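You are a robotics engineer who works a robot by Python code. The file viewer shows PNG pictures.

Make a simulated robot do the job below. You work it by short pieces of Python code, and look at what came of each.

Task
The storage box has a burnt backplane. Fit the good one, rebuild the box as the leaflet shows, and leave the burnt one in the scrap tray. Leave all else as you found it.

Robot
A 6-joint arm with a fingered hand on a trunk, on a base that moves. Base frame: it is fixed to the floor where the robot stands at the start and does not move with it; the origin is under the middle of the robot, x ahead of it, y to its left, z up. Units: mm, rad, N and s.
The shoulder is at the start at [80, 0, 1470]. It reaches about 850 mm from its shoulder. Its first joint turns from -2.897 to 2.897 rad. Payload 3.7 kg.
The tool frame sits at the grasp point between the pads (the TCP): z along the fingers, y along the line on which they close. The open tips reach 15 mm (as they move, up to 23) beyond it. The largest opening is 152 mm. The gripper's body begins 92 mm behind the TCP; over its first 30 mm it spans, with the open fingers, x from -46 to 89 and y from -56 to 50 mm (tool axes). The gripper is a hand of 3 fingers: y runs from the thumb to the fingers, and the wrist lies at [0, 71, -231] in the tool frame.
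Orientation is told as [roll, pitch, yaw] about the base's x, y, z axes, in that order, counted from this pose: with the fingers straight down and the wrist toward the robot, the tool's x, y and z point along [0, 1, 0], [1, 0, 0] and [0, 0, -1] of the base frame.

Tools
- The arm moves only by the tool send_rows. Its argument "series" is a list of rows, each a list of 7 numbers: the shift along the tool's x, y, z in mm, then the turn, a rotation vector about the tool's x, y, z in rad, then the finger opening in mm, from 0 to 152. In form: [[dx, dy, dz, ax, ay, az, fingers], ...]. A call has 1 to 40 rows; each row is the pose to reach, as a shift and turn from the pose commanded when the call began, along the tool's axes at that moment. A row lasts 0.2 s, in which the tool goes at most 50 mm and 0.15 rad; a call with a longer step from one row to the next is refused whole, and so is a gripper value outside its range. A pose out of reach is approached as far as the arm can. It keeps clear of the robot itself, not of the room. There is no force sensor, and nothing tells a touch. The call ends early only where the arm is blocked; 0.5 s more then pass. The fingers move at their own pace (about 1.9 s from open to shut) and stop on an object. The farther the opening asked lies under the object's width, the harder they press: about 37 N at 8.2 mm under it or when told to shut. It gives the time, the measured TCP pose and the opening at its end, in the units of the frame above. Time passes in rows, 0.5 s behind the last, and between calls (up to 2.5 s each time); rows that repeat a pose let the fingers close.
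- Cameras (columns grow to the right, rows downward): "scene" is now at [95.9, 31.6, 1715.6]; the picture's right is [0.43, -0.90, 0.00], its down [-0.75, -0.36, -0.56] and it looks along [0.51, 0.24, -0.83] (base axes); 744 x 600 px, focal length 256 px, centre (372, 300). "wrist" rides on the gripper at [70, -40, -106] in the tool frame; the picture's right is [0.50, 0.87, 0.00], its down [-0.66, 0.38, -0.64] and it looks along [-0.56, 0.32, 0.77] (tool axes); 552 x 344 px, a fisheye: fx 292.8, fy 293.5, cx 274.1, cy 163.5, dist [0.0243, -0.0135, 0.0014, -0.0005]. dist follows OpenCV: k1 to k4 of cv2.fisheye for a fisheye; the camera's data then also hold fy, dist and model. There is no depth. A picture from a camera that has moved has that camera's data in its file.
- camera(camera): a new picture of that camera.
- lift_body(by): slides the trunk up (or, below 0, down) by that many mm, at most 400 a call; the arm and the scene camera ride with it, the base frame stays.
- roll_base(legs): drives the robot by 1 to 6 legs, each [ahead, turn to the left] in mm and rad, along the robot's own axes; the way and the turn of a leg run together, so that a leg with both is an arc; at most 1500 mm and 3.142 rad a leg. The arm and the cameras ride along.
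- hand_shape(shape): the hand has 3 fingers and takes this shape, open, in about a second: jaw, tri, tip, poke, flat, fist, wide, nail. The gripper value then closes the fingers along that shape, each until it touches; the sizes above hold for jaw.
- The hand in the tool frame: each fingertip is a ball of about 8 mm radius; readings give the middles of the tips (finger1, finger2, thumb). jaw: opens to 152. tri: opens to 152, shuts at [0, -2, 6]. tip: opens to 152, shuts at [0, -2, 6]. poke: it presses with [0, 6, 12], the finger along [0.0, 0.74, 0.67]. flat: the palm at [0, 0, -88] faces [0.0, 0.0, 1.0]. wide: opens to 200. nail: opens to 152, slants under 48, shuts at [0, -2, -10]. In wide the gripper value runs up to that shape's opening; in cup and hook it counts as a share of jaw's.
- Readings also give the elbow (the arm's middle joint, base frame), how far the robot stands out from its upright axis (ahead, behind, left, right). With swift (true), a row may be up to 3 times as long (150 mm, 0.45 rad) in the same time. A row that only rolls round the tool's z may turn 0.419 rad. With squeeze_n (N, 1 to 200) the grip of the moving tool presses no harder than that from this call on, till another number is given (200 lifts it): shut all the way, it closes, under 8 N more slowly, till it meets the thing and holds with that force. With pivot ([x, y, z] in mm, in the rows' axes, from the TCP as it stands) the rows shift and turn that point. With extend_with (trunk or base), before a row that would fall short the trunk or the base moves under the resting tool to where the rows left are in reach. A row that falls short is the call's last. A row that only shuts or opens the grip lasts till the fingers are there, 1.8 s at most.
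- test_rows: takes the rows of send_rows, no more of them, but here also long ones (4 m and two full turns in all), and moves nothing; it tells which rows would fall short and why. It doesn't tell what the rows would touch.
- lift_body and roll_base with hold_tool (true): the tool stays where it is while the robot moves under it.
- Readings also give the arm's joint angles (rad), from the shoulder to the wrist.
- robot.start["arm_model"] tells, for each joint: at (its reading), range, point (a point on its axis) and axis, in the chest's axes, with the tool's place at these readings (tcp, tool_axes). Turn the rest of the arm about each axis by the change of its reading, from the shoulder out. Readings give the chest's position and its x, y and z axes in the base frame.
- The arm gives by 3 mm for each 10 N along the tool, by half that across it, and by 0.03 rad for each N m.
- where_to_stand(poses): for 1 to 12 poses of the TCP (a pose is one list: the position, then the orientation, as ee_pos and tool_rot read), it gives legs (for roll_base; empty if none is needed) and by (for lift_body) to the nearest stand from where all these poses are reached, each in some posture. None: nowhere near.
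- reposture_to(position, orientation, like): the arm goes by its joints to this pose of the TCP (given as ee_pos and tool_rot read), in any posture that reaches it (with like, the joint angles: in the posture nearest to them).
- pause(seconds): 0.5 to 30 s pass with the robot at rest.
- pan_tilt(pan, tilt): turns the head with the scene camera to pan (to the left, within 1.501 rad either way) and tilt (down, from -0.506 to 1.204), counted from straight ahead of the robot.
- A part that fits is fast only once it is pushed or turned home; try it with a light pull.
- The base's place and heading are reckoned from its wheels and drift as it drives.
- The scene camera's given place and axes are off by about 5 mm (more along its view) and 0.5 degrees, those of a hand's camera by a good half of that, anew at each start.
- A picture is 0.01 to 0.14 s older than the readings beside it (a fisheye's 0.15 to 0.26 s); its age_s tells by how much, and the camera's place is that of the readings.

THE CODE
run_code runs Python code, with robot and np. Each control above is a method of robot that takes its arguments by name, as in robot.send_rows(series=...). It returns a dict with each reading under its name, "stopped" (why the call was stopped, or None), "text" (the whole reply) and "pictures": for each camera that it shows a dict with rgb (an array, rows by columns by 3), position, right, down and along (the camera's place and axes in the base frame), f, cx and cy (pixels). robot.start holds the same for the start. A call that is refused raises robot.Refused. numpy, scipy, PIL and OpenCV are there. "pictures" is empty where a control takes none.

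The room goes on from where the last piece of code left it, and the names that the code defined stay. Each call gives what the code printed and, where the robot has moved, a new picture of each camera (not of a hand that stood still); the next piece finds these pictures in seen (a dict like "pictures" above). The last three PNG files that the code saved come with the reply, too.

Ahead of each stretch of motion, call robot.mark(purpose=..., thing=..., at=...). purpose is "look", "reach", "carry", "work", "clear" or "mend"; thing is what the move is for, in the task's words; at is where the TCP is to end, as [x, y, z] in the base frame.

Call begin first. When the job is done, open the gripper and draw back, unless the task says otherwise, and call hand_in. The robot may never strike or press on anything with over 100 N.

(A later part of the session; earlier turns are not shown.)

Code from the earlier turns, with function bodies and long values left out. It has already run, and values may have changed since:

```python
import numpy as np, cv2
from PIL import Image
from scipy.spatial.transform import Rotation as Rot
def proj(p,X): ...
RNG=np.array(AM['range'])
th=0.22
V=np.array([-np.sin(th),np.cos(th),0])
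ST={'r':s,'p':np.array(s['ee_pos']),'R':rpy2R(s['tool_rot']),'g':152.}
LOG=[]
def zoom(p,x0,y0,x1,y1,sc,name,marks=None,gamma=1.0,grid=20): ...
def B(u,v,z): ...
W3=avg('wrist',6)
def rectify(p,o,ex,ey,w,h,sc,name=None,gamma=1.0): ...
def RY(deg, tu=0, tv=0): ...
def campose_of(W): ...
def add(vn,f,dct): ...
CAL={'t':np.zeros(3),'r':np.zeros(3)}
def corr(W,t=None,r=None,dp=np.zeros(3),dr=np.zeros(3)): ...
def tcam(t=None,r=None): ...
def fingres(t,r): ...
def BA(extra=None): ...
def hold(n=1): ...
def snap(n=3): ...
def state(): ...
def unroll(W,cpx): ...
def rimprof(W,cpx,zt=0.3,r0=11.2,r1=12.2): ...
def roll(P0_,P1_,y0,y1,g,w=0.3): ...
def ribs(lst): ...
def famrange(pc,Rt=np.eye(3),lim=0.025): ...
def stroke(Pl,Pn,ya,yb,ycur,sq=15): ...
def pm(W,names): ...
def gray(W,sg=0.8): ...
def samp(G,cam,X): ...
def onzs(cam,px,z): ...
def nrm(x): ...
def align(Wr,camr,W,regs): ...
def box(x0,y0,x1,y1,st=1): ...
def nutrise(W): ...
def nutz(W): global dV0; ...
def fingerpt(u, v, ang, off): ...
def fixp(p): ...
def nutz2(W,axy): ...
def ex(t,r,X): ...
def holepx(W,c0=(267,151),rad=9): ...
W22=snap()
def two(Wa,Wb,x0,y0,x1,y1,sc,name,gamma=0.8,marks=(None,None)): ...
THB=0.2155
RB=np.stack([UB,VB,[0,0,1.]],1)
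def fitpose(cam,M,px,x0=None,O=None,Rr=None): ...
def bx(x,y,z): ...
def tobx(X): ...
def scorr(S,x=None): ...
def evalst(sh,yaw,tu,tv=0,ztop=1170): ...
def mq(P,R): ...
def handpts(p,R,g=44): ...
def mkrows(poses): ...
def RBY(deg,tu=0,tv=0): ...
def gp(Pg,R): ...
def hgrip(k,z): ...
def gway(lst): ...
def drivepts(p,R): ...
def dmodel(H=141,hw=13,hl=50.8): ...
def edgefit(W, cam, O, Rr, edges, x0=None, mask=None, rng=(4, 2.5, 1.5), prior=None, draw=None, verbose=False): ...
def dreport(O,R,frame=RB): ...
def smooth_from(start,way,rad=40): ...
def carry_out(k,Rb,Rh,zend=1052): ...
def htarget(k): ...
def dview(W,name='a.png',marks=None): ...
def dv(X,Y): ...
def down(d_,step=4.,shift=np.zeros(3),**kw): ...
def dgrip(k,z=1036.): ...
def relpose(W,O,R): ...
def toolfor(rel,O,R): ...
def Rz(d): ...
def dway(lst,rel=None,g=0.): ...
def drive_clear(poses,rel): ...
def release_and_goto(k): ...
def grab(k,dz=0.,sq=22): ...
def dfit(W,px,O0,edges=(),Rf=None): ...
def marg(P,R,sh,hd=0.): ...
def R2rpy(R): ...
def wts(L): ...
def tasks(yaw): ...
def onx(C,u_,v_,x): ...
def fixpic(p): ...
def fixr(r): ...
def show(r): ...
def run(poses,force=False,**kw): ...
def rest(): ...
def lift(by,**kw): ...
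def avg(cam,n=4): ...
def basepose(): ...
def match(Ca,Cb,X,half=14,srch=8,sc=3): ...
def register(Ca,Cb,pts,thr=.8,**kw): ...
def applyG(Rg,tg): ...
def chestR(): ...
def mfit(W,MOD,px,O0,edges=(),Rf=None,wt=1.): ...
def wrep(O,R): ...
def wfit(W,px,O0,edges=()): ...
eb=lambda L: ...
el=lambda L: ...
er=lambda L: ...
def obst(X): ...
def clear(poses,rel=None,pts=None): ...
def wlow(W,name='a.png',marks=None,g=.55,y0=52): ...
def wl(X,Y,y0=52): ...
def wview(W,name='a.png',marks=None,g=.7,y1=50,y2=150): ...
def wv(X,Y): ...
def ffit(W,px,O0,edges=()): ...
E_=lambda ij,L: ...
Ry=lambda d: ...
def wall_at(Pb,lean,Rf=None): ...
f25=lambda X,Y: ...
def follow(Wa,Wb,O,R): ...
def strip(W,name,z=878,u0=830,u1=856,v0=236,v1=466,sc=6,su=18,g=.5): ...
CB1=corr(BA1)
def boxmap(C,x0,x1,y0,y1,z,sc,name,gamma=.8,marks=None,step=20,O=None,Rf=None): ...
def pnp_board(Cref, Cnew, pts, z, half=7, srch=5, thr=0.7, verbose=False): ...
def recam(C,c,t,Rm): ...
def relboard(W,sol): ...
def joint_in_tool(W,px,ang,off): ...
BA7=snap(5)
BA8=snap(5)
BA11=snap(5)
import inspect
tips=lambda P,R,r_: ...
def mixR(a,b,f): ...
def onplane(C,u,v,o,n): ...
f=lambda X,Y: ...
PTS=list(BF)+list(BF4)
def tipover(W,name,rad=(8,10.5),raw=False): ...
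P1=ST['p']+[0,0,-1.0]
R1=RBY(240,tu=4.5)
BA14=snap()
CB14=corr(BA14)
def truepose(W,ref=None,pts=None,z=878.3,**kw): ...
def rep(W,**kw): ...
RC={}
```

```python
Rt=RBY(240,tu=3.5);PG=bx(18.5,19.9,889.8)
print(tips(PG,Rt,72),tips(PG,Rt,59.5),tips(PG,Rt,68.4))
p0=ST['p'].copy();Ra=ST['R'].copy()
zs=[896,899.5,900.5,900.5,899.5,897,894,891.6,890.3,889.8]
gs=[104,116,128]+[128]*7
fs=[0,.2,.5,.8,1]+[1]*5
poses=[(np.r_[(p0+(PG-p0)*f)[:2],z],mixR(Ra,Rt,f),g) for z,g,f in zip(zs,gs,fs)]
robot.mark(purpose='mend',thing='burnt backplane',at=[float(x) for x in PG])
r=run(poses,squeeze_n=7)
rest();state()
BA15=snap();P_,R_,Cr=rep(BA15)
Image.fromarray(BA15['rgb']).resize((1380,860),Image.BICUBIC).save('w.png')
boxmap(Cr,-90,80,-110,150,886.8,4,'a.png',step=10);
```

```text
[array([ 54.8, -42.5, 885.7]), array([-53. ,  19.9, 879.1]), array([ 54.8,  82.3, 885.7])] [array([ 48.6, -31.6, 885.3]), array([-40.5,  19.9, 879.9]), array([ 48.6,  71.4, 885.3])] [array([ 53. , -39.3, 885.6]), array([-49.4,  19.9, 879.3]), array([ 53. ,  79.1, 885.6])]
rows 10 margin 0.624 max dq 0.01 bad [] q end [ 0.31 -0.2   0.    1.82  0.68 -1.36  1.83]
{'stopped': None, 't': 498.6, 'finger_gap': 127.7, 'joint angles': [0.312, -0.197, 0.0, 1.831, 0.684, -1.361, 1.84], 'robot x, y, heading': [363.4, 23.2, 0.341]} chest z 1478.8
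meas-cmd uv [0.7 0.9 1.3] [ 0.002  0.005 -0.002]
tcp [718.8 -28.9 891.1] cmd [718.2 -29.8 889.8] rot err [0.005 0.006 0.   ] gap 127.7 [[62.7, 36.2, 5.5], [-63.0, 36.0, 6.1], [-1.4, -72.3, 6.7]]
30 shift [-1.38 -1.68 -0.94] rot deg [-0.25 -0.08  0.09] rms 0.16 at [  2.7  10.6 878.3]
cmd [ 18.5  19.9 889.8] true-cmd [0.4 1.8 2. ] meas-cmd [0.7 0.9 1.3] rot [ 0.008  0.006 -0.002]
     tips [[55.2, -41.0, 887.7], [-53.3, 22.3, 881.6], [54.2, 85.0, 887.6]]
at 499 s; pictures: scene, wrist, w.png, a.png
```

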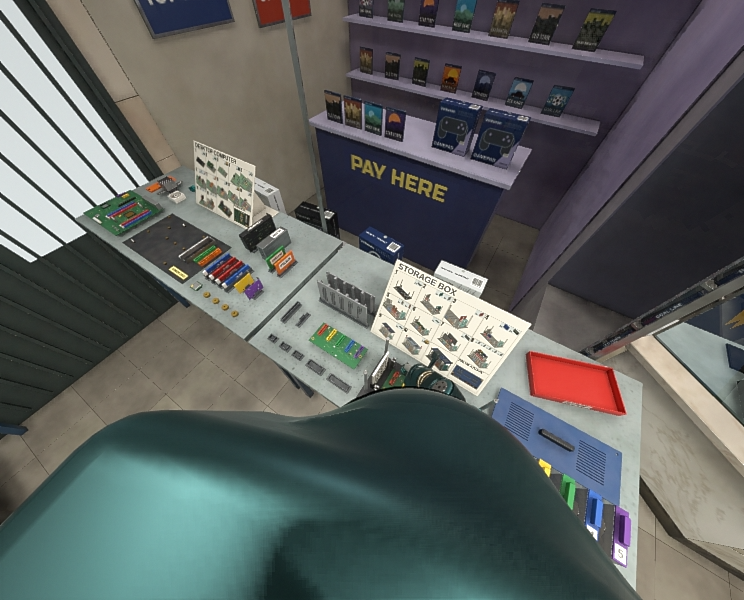

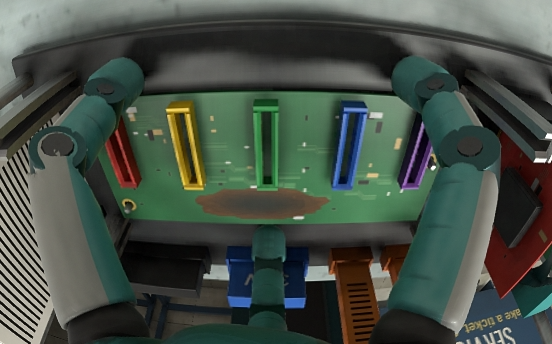

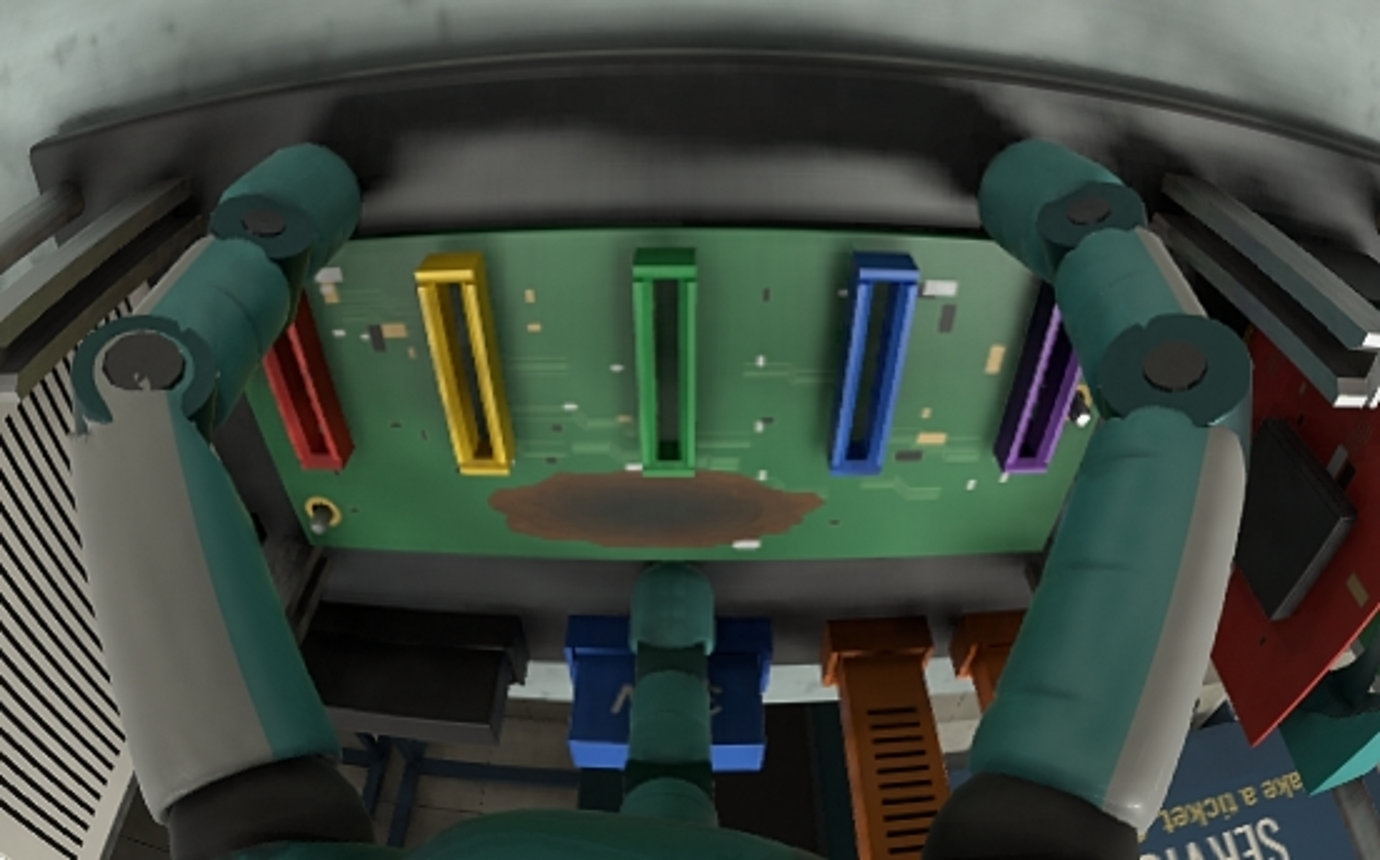

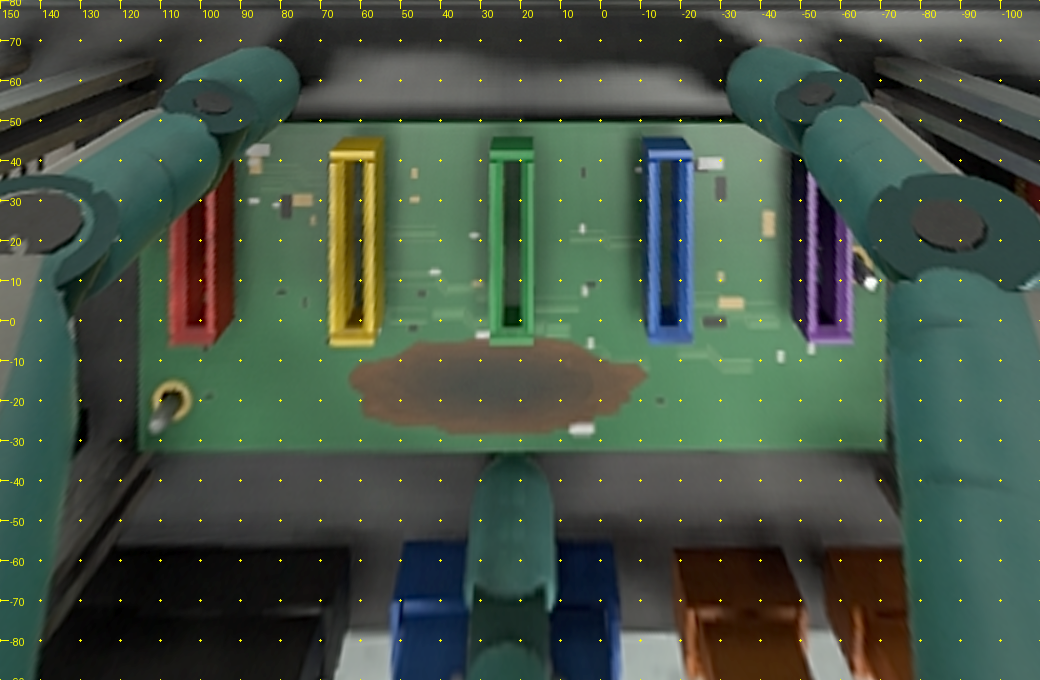

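```python
P1=bx(18.3,20.1,889.3);R1=RBY(240,tu=3.1)
run([(P1,R1,128),(P1,R1,90),(P1,R1,90),(P1,R1,90)],squeeze_n=7)
rest();state()
BA16=snap();P_,R_,Cr=rep(BA16)
Image.fromarray(BA16['rgb']).resize((1380,860),Image.BICUBIC).save('w.png')
tipover(BA16,'t.png');
```

```text
rows 4 margin 0.646 max dq 0.01 bad [] q end [ 0.32 -0.2   0.    1.83  0.68 -1.36  1.84]
{'stopped': None, 't': 500.6, 'finger_gap': 106.0, 'joint angles': [0.314, -0.195, 0.0, 1.827, 0.684, -1.365, 1.838], 'robot x, y, heading': [363.4, 23.2, 0.341]} chest z 1478.8
meas-cmd uv [0.8 0.9 0.5] [ 0.003 -0.001  0.003]
tcp [718.8 -28.7 890. ] cmd [718.  -29.6 889.3] rot err [ 0.003 -0.001  0.003] gap 105.2 [[49.0, 27.7, 6.0], [-59.1, 34.3, 6.3], [0.4, -57.1, 6.4]]
24 shift [-0.41 -2.1  -0.96] rot deg [-0.14  0.16 -0.25] rms 0.2 at [ -4.3   6.8 878.3]
cmd [ 18.3  20.1 889.3] true-cmd [0.8 1.4 2.6] meas-cmd [0.8 0.9 0.7] rot [ 0.007 -0.004  0.007]
     tips [[48.3, -26.8, 887.2], [-48.8, 20.9, 881.6], [47.9, 70.9, 887.5]]
at 501 s; pictures: scene, wrist, w.png, t.png
```

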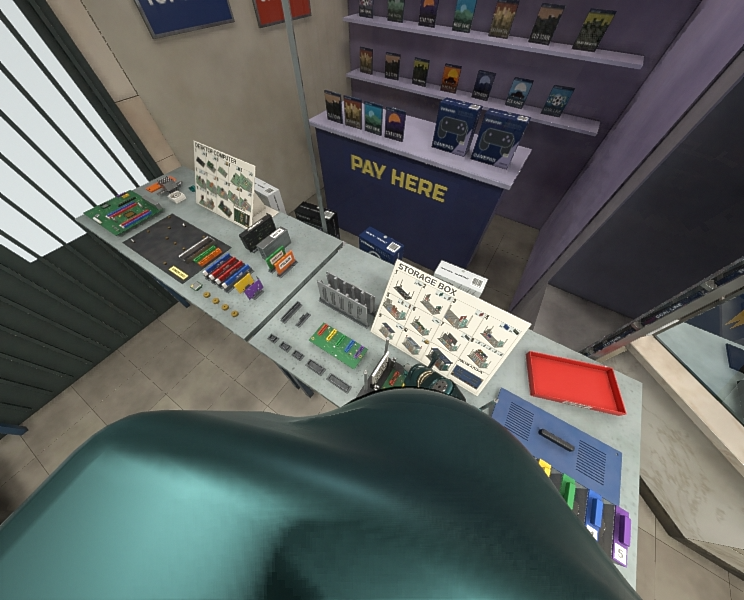

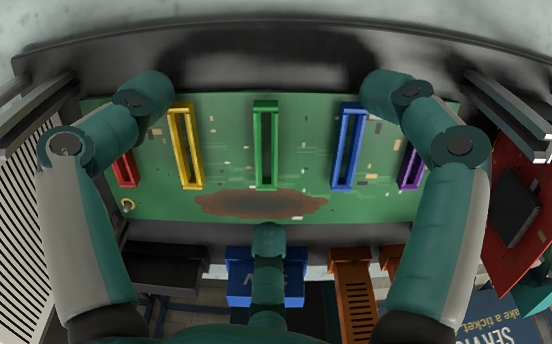

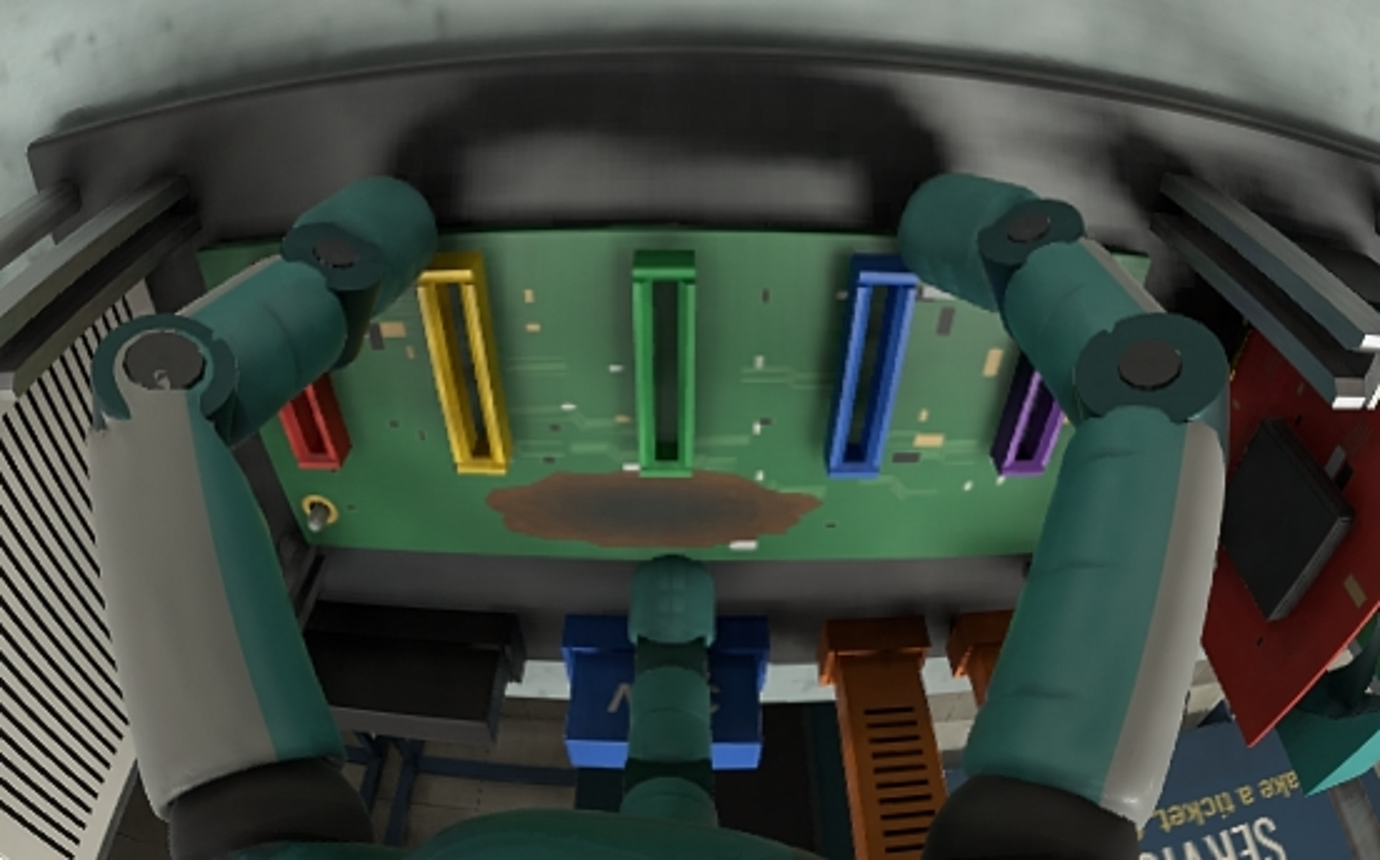

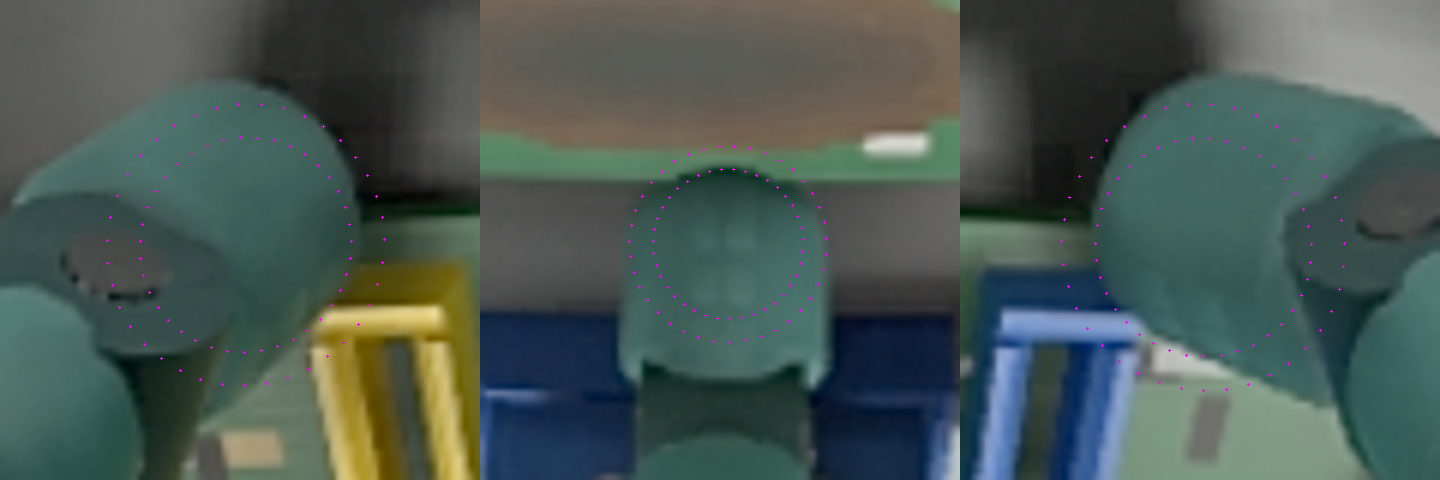

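```python
L_=[(v['read']['t'],k,v) for k,v in globals().items() if isinstance(v,dict) and 'read' in v and 'cmd' in v and not k.startswith('C')]
for t_,k,v in sorted(L_,key=lambda x:x[0]):
    if t_>150: print(t_,k,'cmd',tobx(v['cmd'][0]),'d',(RB.T@(np.array(v['read']['ee_pos'])-v['cmd'][0])).round(1),'gap',v['read']['finger_gap'])
print([(r['t'],round(r['ee_pos'][2],1),r['finger_gap']) for r in LOG if 180<r['t']<425])
```

```text
200.1 W19 cmd [ -59.5  162.3 1060.5] d [-0.2 -0.5 -1.1] gap 25.4
231.9 W20 cmd [ -59.7  162.2 1094.7] d [ 0.5  0.5 -0.6] gap 23.9
239.2 W21 cmd [-104.1 -550.8  874.6] d [-1.1  1.4 -0.1] gap 23.9
248.6 W22 cmd [   4.6    0.1 1058.5] d [0.4 0.9 0.9] gap 42.6
250.6 LID0 cmd [   4.6    0.1 1058.5] d [3.  0.6 1. ] gap 16.8
252.8 LID1 cmd [   4.6    0.1 1072.5] d [ 1.3  0.6 -1.7] gap 16.6
255.1 LID2 cmd [   5.1   -0.4 1096.5] d [-1.1  1.7 -0.5] gap 16.6
261.6 LID3 cmd [ 123.2 -383.8  922. ] d [ 0.5  0.4 -1.9] gap 16.6
263.1 LID4 cmd [ 123.2 -383.8  893. ] d [1.5 0.7 3. ] gap 17.2
267.8 LID6 cmd [ 123.2 -383.8 1104. ] d [-0.1 -0.7 -2.7] gap 51.3
276.5 D0 cmd [  12.7  -55.2 1090. ] d [-1.   0.7 -2.1] gap 45.3
278.3 D1 cmd [   6.   -55.8 1036. ] d [-1.7  0.5  0.2] gap 36.2
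279.9 D2 cmd [   6.   -55.8 1036. ] d [0.2 4.7 0.2] gap 15.2
283.7 D3 cmd [   5.8  -51.2 1047.7] d [-0.7 -0.6 -3. ] gap 14.8
286.7 D4 cmd [   5.8  -50.7 1172.7] d [ 0.  -0.4 -4.2] gap 14.9
291.7 D5 cmd [ -42.5 -469.1 1088.4] d [-0.6 -0.7 -2.8] gap 15.0
294.2 D6 cmd [ -41.5 -469.1 1060.2] d [ 0.7  1.2 -2.8] gap 14.9
295.9 D7 cmd [ -44.7 -470.1 1046.2] d [ 0.2  0.9 -2.3] gap 14.9
301.2 D8 cmd [ -44.7 -470.1 1016.2] d [0.1 0.7 0.6] gap 15.0
329.5 E0 cmd [   1.5   24.5 1037. ] d [ 0.5  0.1 -2.4] gap 36.3
341.6 E2 cmd [   1.    31.3 1168.5] d [ 0.3 -0.1 -3.1] gap 14.4
356.4 G2 cmd [   1.5   64.5 1037. ] d [-0.   0.5 -1.8] gap 36.2
359.8 G2b cmd [   1.5   70.9 1054.6] d [-0.1  0.5 -3.1] gap 12.1
368.7 E4 cmd [ -47.6 -302.7 1045.1] d [-0.5  0.6 -2.6] gap 12.1
376.9 G1 cmd [   1.5  104.5 1037. ] d [ 0.8  1.6 -2.8] gap 36.9
380.4 G1b cmd [   1.5  110.9 1054.6] d [-0.5  0.5 -2.9] gap 25.9
389.0 E1 cmd [   1.5  108.7 1168. ] d [-0.6  1.6 -2.8] gap 18.5
394.7 E3 cmd [ -49.2 -252.  1057.3] d [-0.9  0.1 -2.8] gap 18.5
398.0 H1W cmd [ -48.1 -251.4 1018.2] d [0.3 1.9 1.5] gap 18.7
402.2 WA cmd [  58.   20. 1062.] d [ 0.3  1.6 -0.3] gap 35.2
406.6 WB cmd [  58.   20. 1062.] d [ 0.2  1.2 -0.4] gap 35.2
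408.8 WC cmd [ 57.   20.5 986. ] d [ 2.3  1.6 -0.6] gap 33.7
412.6 WD cmd [  56.   20. 1000.] d [ 0.1  1.1 -1.9] gap 13.2
415.1 WE cmd [  56.   20. 1062.] d [ 2.1  1.2 -0.9] gap 13.0
419.9 WF cmd [ 202.6  396.2 1021. ] d [1.3 0.4 0.1] gap 14.3
421.6 WG cmd [202.5 401.  999.6] d [0.7 1.7 1.2] gap 14.3
423.0 WH cmd [203.4 398.9 993.6] d [-0.3  1.5  0.4] gap 14.3
424.6 WI cmd [203.4 399.4 987.6] d [-0.   1.6  1.1] gap 14.3
427.2 WJ cmd [203.4 399.4 972.6] d [-0.3  1.6  4.5] gap 14.2
432.8 WK cmd [ -41.   21. 1040.] d [ 0.4 -0.2 -0.3] gap 39.6
436.3 WL0 cmd [-37.   21.6 982. ] d [-3.6 -1.  -1.3] gap 14.9
438.1 WL cmd [-37.   21.6 996. ] d [-1.7  0.8 -2.6] gap 14.8
440.5 WM cmd [ -40.5   21.  1050. ] d [ 0.4 -1.3 -1.1] gap 13.4
445.6 WN cmd [ 143.4  400.5 1004.1] d [ 0.  -0.8  1.7] gap 11.8
447.2 WO cmd [140.7 401.5 991.7] d [-1.3  0.8  1.3] gap 11.8
449.2 WP cmd [140.3 399.5 981.7] d [-1.2  1.   3.5] gap 11.7
450.7 WQ cmd [140.3 399.2 987.2] d [-0.9  0.1  2.7] gap 11.7
452.5 WR cmd [140.1 398.6 981.2] d [-0.   1.9  1.4] gap 11.7
454.5 WS cmd [145.3 398.6 968. ] d [0.5 0.5 3.5] gap 11.8
460.0 BA1 cmd [ 21.   20.3 935. ] d [ 1.3 -0.2 -0.1] gap 142.9
461.9 BA2 cmd [ 20.3  22.  883.3] d [ 1.1 -0.1  1.1] gap 142.9
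461.9 W_ cmd [ 20.3  22.  883.3] d [ 1.1 -0.1  1.1] gap 142.9
463.9 BA3 cmd [ 18.   22.  880.1] d [ 3.6 -0.2  6.6] gap 113.9
466.0 BA4 cmd [ 18.   22.  892.1] d [1.3 0.5 0.7] gap 102.7
468.5 BA5 cmd [ 17.3  20.5 884.4] d [0.  0.9 2.2] gap 118.4
474.5 BA6 cmd [ -1.   20.5 912. ] d [ 0.5  1.  -2.2] gap 30.4
476.5 BA7 cmd [  2.5  19.7 882. ] d [-0.1  0.8  1. ] gap 30.2
478.8 BA8 cmd [  2.5  19.7 881. ] d [-2.4  2.2 -1.1] gap 8.0
485.1 BA9 cmd [  0.2  19.8 903. ] d [ 0.1  2.5 -1.7] gap 25.2
487.0 BA10 cmd [  1.9  19.8 892.5] d [0.1 1.7 0. ] gap 32.9
488.8 W cmd [  1.4  19.  889.5] d [-2.7  0.8  3.7] gap 18.9
488.8 BA11 cmd [  1.4  19.  889.5] d [-2.7  0.8  3.7] gap 18.9
492.7 BA12 cmd [  7.5  20.3 888.9] d [2.  0.6 3.1] gap 115.4
493.9 BA13 cmd [  8.7  20.3 891.9] d [0.3 0.9 1.1] gap 116.0
496.1 BA14 cmd [  8.7  20.3 890.9] d [ 1.  -1.5  5.3] gap 89.4
499.1 BA15 cmd [ 18.5  19.9 889.8] d [0.7 0.9 1.3] gap 127.7
501.1 BA16 cmd [ 18.3  20.1 889.3] d [0.8 0.9 0.7] gap 105.2
[(231.4, 1094.3, 23.9), (236.1, 1039.6, 24.3), (241.1, 873.9, 37.4), (246.8, 1090.9, 43.6), (248.1, 1059.4, 42.6), (250.1, 1057.9, 16.7), (252.3, 1070.8, 16.6), (254.6, 1096.1, 16.6), (258.4, 1098.3, 16.6), (264.2, 894.7, 47.3), (276.0, 1087.9, 45.3), (277.8, 1036.6, 35.8), (279.4, 1036.3, 15.4), (280.8, 1036.2, 15.2), (283.2, 1044.6, 14.8), (286.2, 1168.4, 14.9), (291.2, 1085.7, 15.0), (293.7, 1057.8, 14.9), (295.4, 1043.6, 14.9), (297.5, 1023.3, 14.9), (299.7, 1018.1, 14.9), (300.7, 1016.9, 15.0), (302.7, 1020.8, 43.5), (306.9, 1033.5, 36.6), (309.1, 1034.9, 5.0), (310.8, 1047.6, 5.3), (313.6, 1168.4, 5.2), (318.8, 1051.8, 5.2), (321.6, 1033.3, 5.2), (323.3, 1022.5, 5.2), (325.1, 1021.4, 36.8), (329.0, 1034.4, 36.3), (330.9, 1034.6, 21.1), (332.4, 1048.8, 21.0), (333.7, 1033.3, 21.0), (335.0, 1035.3, 31.0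), (337.2, 1035.2, 14.9), (341.1, 1165.6, 14.4), (346.5, 1055.0, 14.4), (348.5, 1028.8, 14.4), (350.0, 1019.6, 14.3), (352.0, 1020.2, 36.1), (355.9, 1035.2, 36.2), (357.8, 1033.9, 13.5), (359.3, 1051.6, 12.1), (362.0, 1166.4, 12.1), (366.7, 1051.7, 12.1), (368.2, 1041.5, 12.1), (369.8, 1028.1, 12.1), (370.9, 1020.1, 12.0), (372.5, 1019.6, 38.1), (376.4, 1034.0, 36.9), (378.2, 1032.2, 25.9), (379.9, 1051.7, 25.9), (381.6, 1034.3, 25.7), (382.7, 1035.8, 33.3), (384.1, 1034.8, 18.1), (388.5, 1165.2, 18.5), (394.2, 1054.5, 18.5), (396.4, 1028.9, 18.5), (397.5, 1019.8, 18.7), (399.2, 1021.9, 35.6), (401.7, 1061.4, 35.2), (408.3, np.float64(984.9), 33.7), (410.7, np.float64(984.5), 13.4), (412.1, np.float64(998.2), 13.2), (414.6, np.float64(1061.1), 13.0), (419.4, np.float64(1021.3), 14.3), (421.1, np.float64(1000.6), 14.3), (422.5, np.float64(994.0), 14.3), (424.1, np.float64(988.4), 14.3)]
at 501 s; pictures: none, as the robot has not moved
```

```python
def pivot(P,R,piv,rv):
    Q=Rot.from_rotvec(rv).as_matrix();return piv+Q@(P-piv),Q@R
p0,Ra=ST['p'].copy(),ST['R'].copy();piv=bx(-44,20,877)
poses=[(p0,Ra,90)]*2
for a in (1,2,3,4,4.7):
    P_,R_=pivot(p0,Ra,piv,-RB[:,1]*np.radians(a));poses.append((P_+[0,0,.2*a],R_,90))
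print(tobx(poses[-1][0]))
robot.mark(purpose='work',thing='burnt backplane',at=[float(x) for x in poses[-1][0]])
run(poses,squeeze_n=14)
rest();state()
BA17=snap()
try: P_,R_,Cr=rep(BA17,srch=7)
except Exception as e: print(e)
Image.fromarray(BA17['rgb']).resize((1380,860),Image.BICUBIC).save('w.png')
tipover(BA17,'t.png');
```

```text
[ 17.1  20.1 895.3]
rows 7 margin 0.646 max dq 0.02 bad [] q end [ 0.33 -0.25  0.    1.88  0.71 -1.31  1.77]
{'stopped': None, 't': 503.0, 'finger_gap': 90.7, 'joint angles': [0.325, -0.239, 0.0, 1.883, 0.712, -1.332, 1.778], 'robot x, y, heading': [363.5, 23.2, 0.341]} chest z 1478.9
meas-cmd uv [4.6 0.  3.5] [0.    0.008 0.014]
tcp [721.1 -29.4 898.7] cmd [716.7 -29.6 895.3] rot err [0.003 0.01  0.014] gap 93.1 [[44.0, 25.0, 5.7], [-54.7, 30.9, 5.8], [-0.1, -53.6, 6.3]]
24 shift [-1.79 -0.53  3.47] rot deg [-0.14 -6.52  0.12] rms 0.23 at [ -4.3   6.8 878.3]
cmd [ 17.1  20.1 895.3] true-cmd [ 5.7  2.2 -1.9] meas-cmd [4.3 0.2 3.4] rot [0.008 0.121 0.012]
     tips [[48.9, -21.1, 887.7], [-40.0, 22.2, 886.7], [49.0, 69.1, 887.9]]
at 503 s; pictures: scene, wrist, w.png, t.png
```

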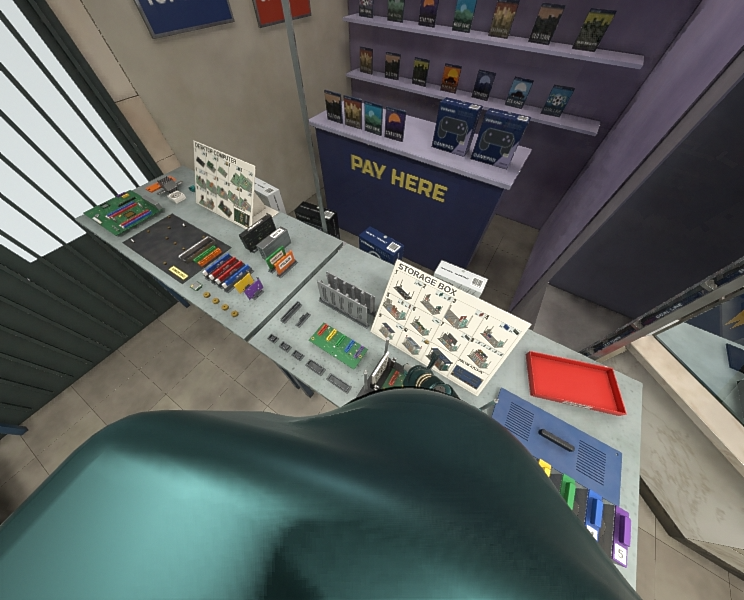

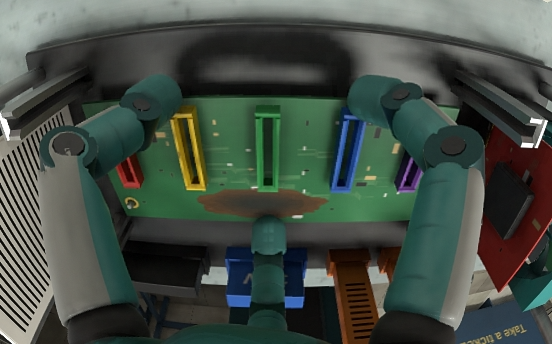

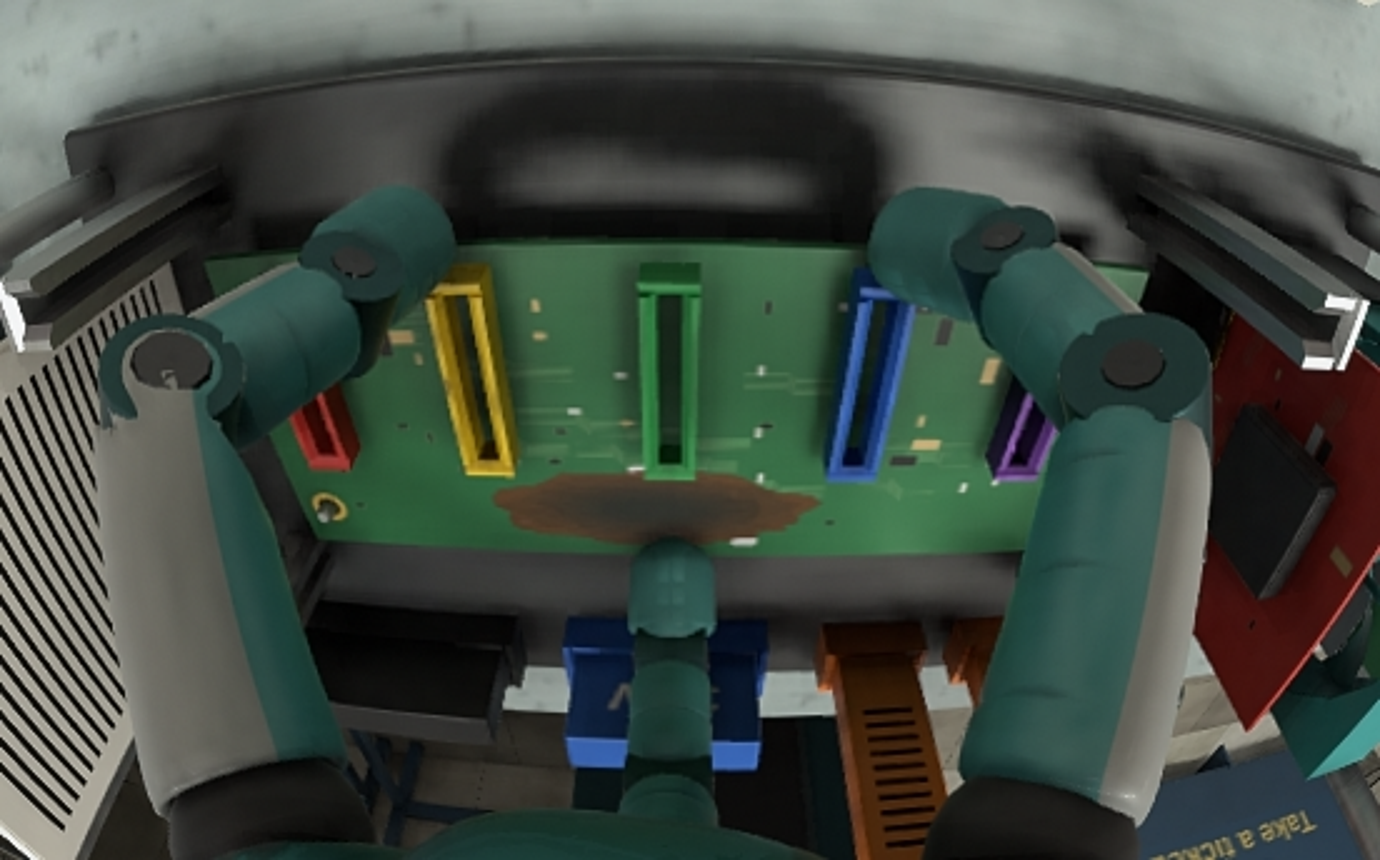

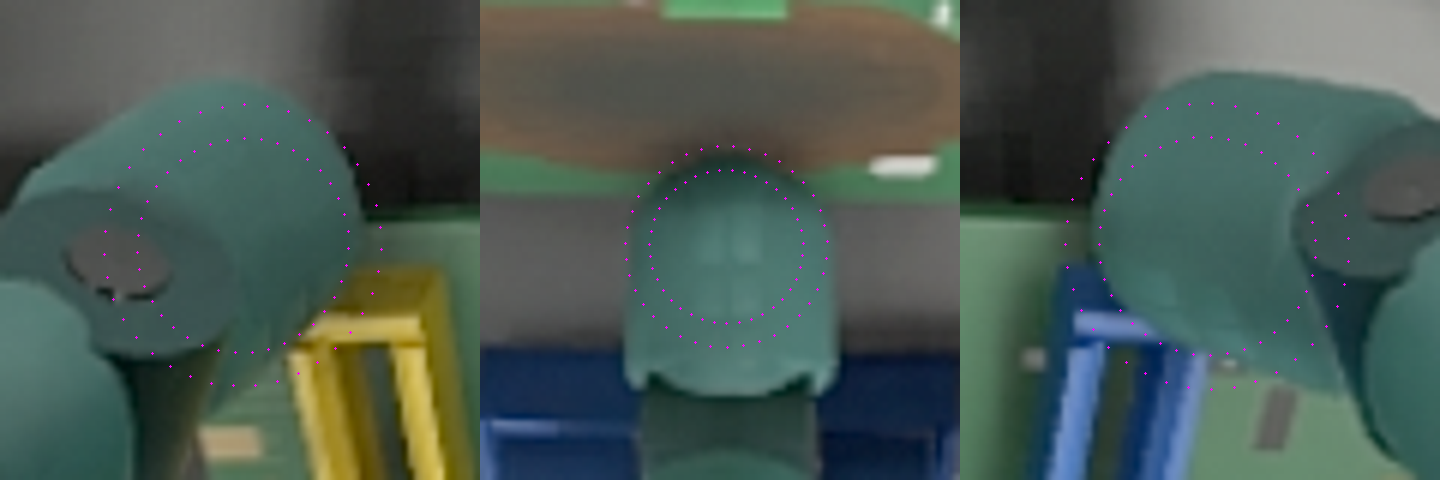

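```python
Cc=corr(BA17)
boxmap(Cc,-60,90,-115,150,874,5,'a.png',step=10,gamma=.5)
# which stored pictures see the leaflet best
Lc=B(900,100,1000)
for k,v in list(globals().items()):
    if isinstance(v,dict) and 'rgb' in v and 'position' in v and not k.startswith('C'):
        q=proj(v,Lc)[0];h,w=v['rgb'].shape[:2]
        if 0<q[0]<w and 0<q[1]<h and (Lc-v['position'])@v['along']>0: print(k,q.round(),round(np.linalg.norm(Lc-v['position'])),end='; ')
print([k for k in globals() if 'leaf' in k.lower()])
```

```text
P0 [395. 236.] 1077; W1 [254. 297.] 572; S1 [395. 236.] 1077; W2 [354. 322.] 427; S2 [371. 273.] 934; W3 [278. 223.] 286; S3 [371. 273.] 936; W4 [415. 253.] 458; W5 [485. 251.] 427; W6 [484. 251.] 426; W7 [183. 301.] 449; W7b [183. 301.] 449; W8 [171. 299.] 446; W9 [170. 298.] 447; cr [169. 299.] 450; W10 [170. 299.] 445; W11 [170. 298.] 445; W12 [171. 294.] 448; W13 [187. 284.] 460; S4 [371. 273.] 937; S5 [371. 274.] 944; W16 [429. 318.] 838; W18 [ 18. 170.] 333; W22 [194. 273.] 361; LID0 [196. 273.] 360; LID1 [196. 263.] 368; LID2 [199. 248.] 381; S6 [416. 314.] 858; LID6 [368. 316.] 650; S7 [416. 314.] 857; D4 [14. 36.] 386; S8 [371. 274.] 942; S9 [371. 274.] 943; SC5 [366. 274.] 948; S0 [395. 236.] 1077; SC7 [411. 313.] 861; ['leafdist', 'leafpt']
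at 503 s; pictures: a.png
```

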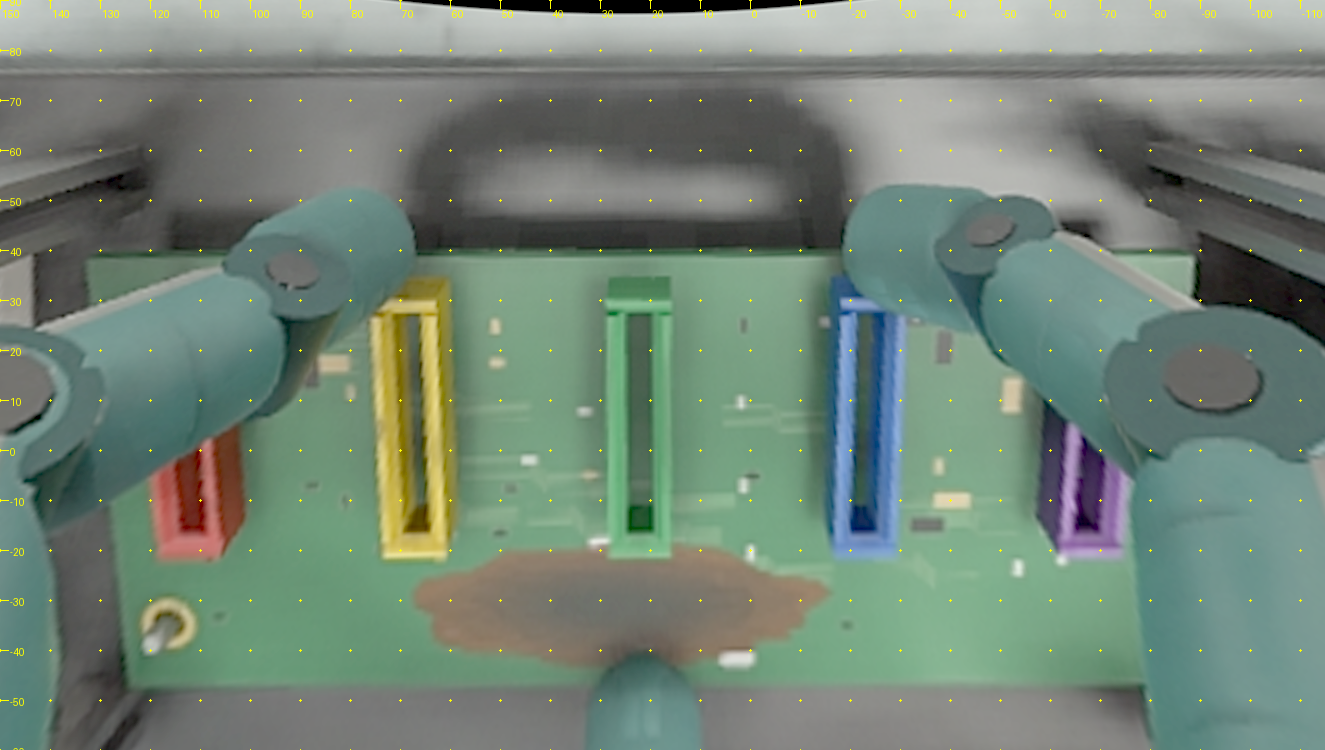

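```python
o=B(965,222,1128);ex=-V;ey=(B(832,222,859)-o);ey/=np.linalg.norm(ey)
ims=[rectify(corr(w_),o,ex,ey,440,220,3,None,.9) for w_ in (W3,W22)]
Image.fromarray(np.vstack(ims)).save('l.png')
zoom(BA17,60,60,500,130,3,'z.png',gamma=.5)
```

```text
at 503 s; pictures: l.png, z.png
```

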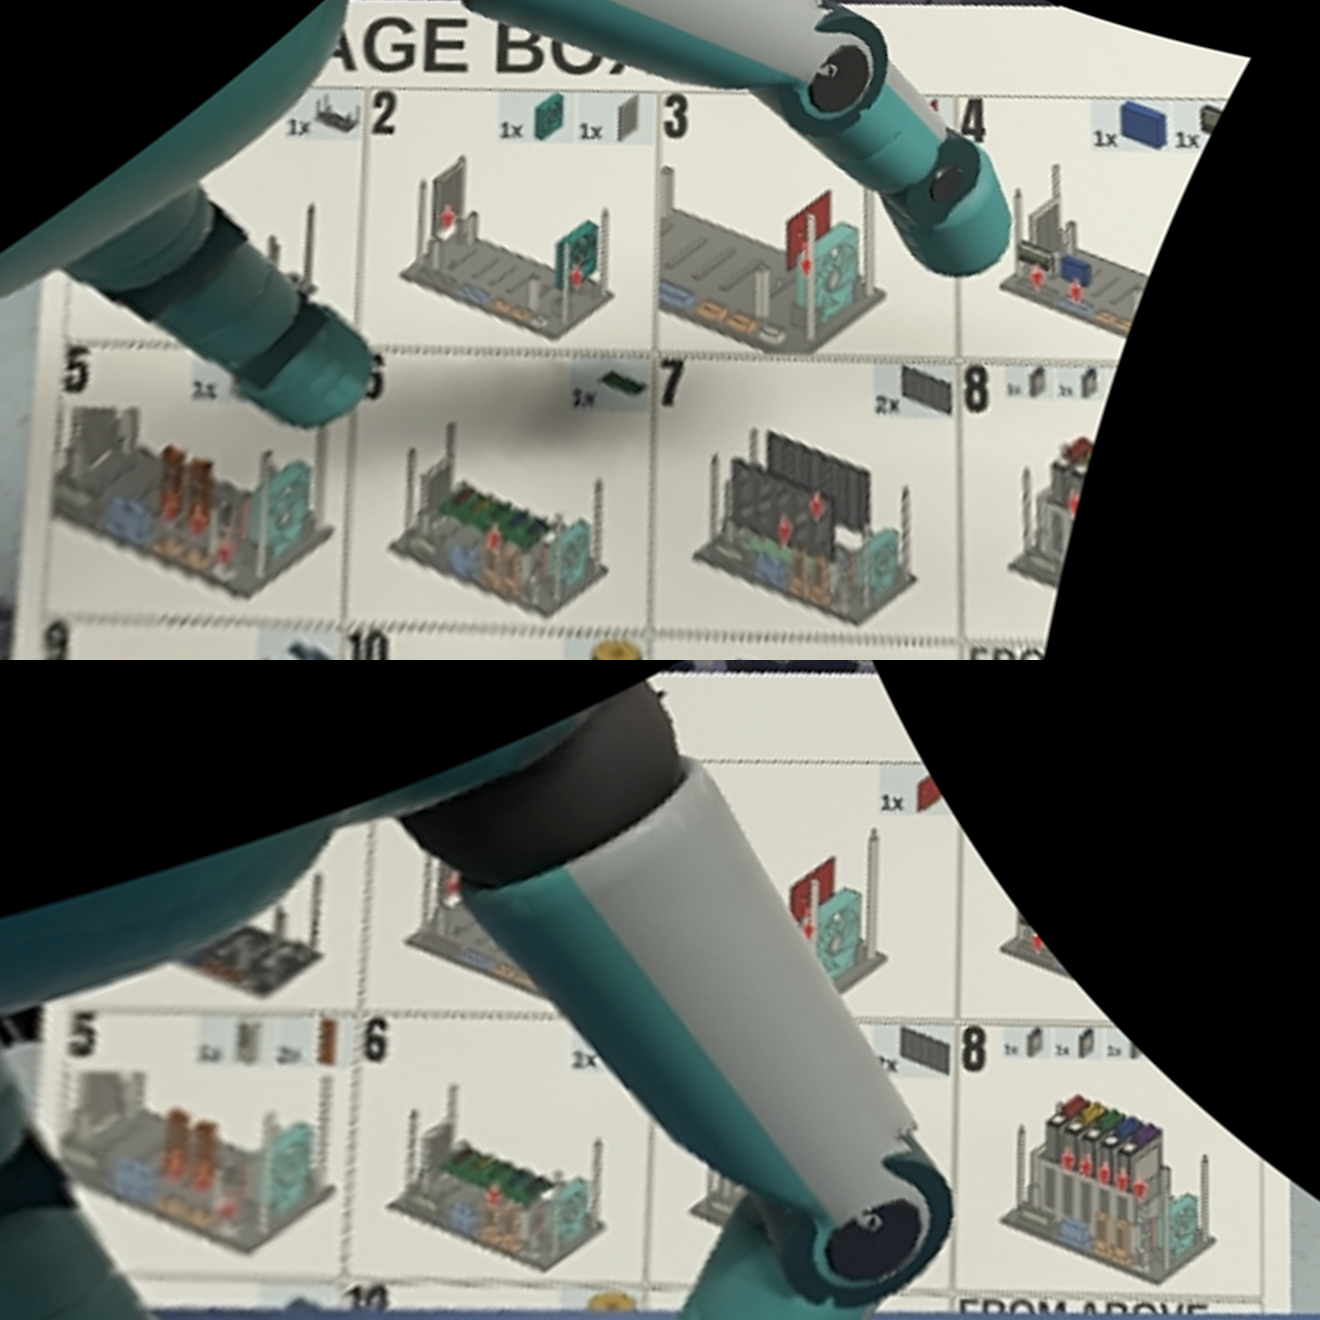

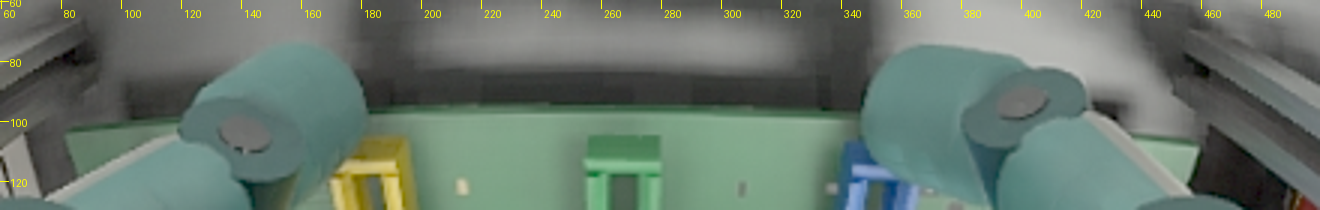

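```python
p0,Ra=ST['p']+RB@np.array([2.0,0,2.2]),ST['R'].copy();piv=bx(-37,20,876)
poses=[(ST['p']+RB@np.array([1.0,0,1.1]),Ra,90),(p0,Ra,90)]
for a in (1,2.2,3.4,4.6,5.6):
    P_,R_=pivot(p0,Ra,piv,-RB[:,1]*np.radians(a));poses.append((P_,R_,90))
poses+=[(P_+RB@np.array([-1.3,0,0]),R_,90),(P_+RB@np.array([-2.5,0,0]),R_,90)]
print(tobx(poses[-1][0]))
robot.mark(purpose='work',thing='burnt backplane',at=[float(x) for x in poses[-1][0]])
run(poses,squeeze_n=8)
rest();state()
BA18=snap()
try: P_,R_,Cr=rep(BA18,srch=12)
except Exception as e: print(e)
Image.fromarray(BA18['rgb']).resize((1380,860),Image.BICUBIC).save('w.png')
```

```text
[ 14.2  20.1 902.9]
rows 9 margin 0.633 max dq 0.02 bad [] q end [ 0.36 -0.32  0.    1.93  0.76 -1.24  1.67]
{'stopped': None, 't': 505.5, 'finger_gap': 92.8, 'joint angles': [0.351, -0.319, 0.0, 1.937, 0.763, -1.246, 1.681], 'robot x, y, heading': [363.4, 23.2, 0.341]} chest z 1478.8
meas-cmd uv [2.7 0.2 2.9] [0.002 0.002 0.   ]
tcp [716.4 -29.4 905.8] cmd [713.9 -29.6 902.9] rot err [0.002 0.002 0.   ] gap 92.8 [[44.0, 25.0, 5.7], [-54.7, 30.9, 5.8], [-0.1, -53.6, 6.3]]
25 shift [-4.14 -2.05  7.14] rot deg [  0.15 -13.05  -1.26] rms 0.37 at [ -0.9   9.  878.3]
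cmd [ 14.2  20.1 902.9] true-cmd [ 8.3  2.8 -9.7] meas-cmd [2.6 0.2 2.9] rot [0.001 0.227 0.021]
     tips [[49.0, -20.2, 887.5], [-40.3, 22.2, 887.0], [48.3, 69.9, 887.2]]
at 506 s; pictures: scene, wrist, w.png
```

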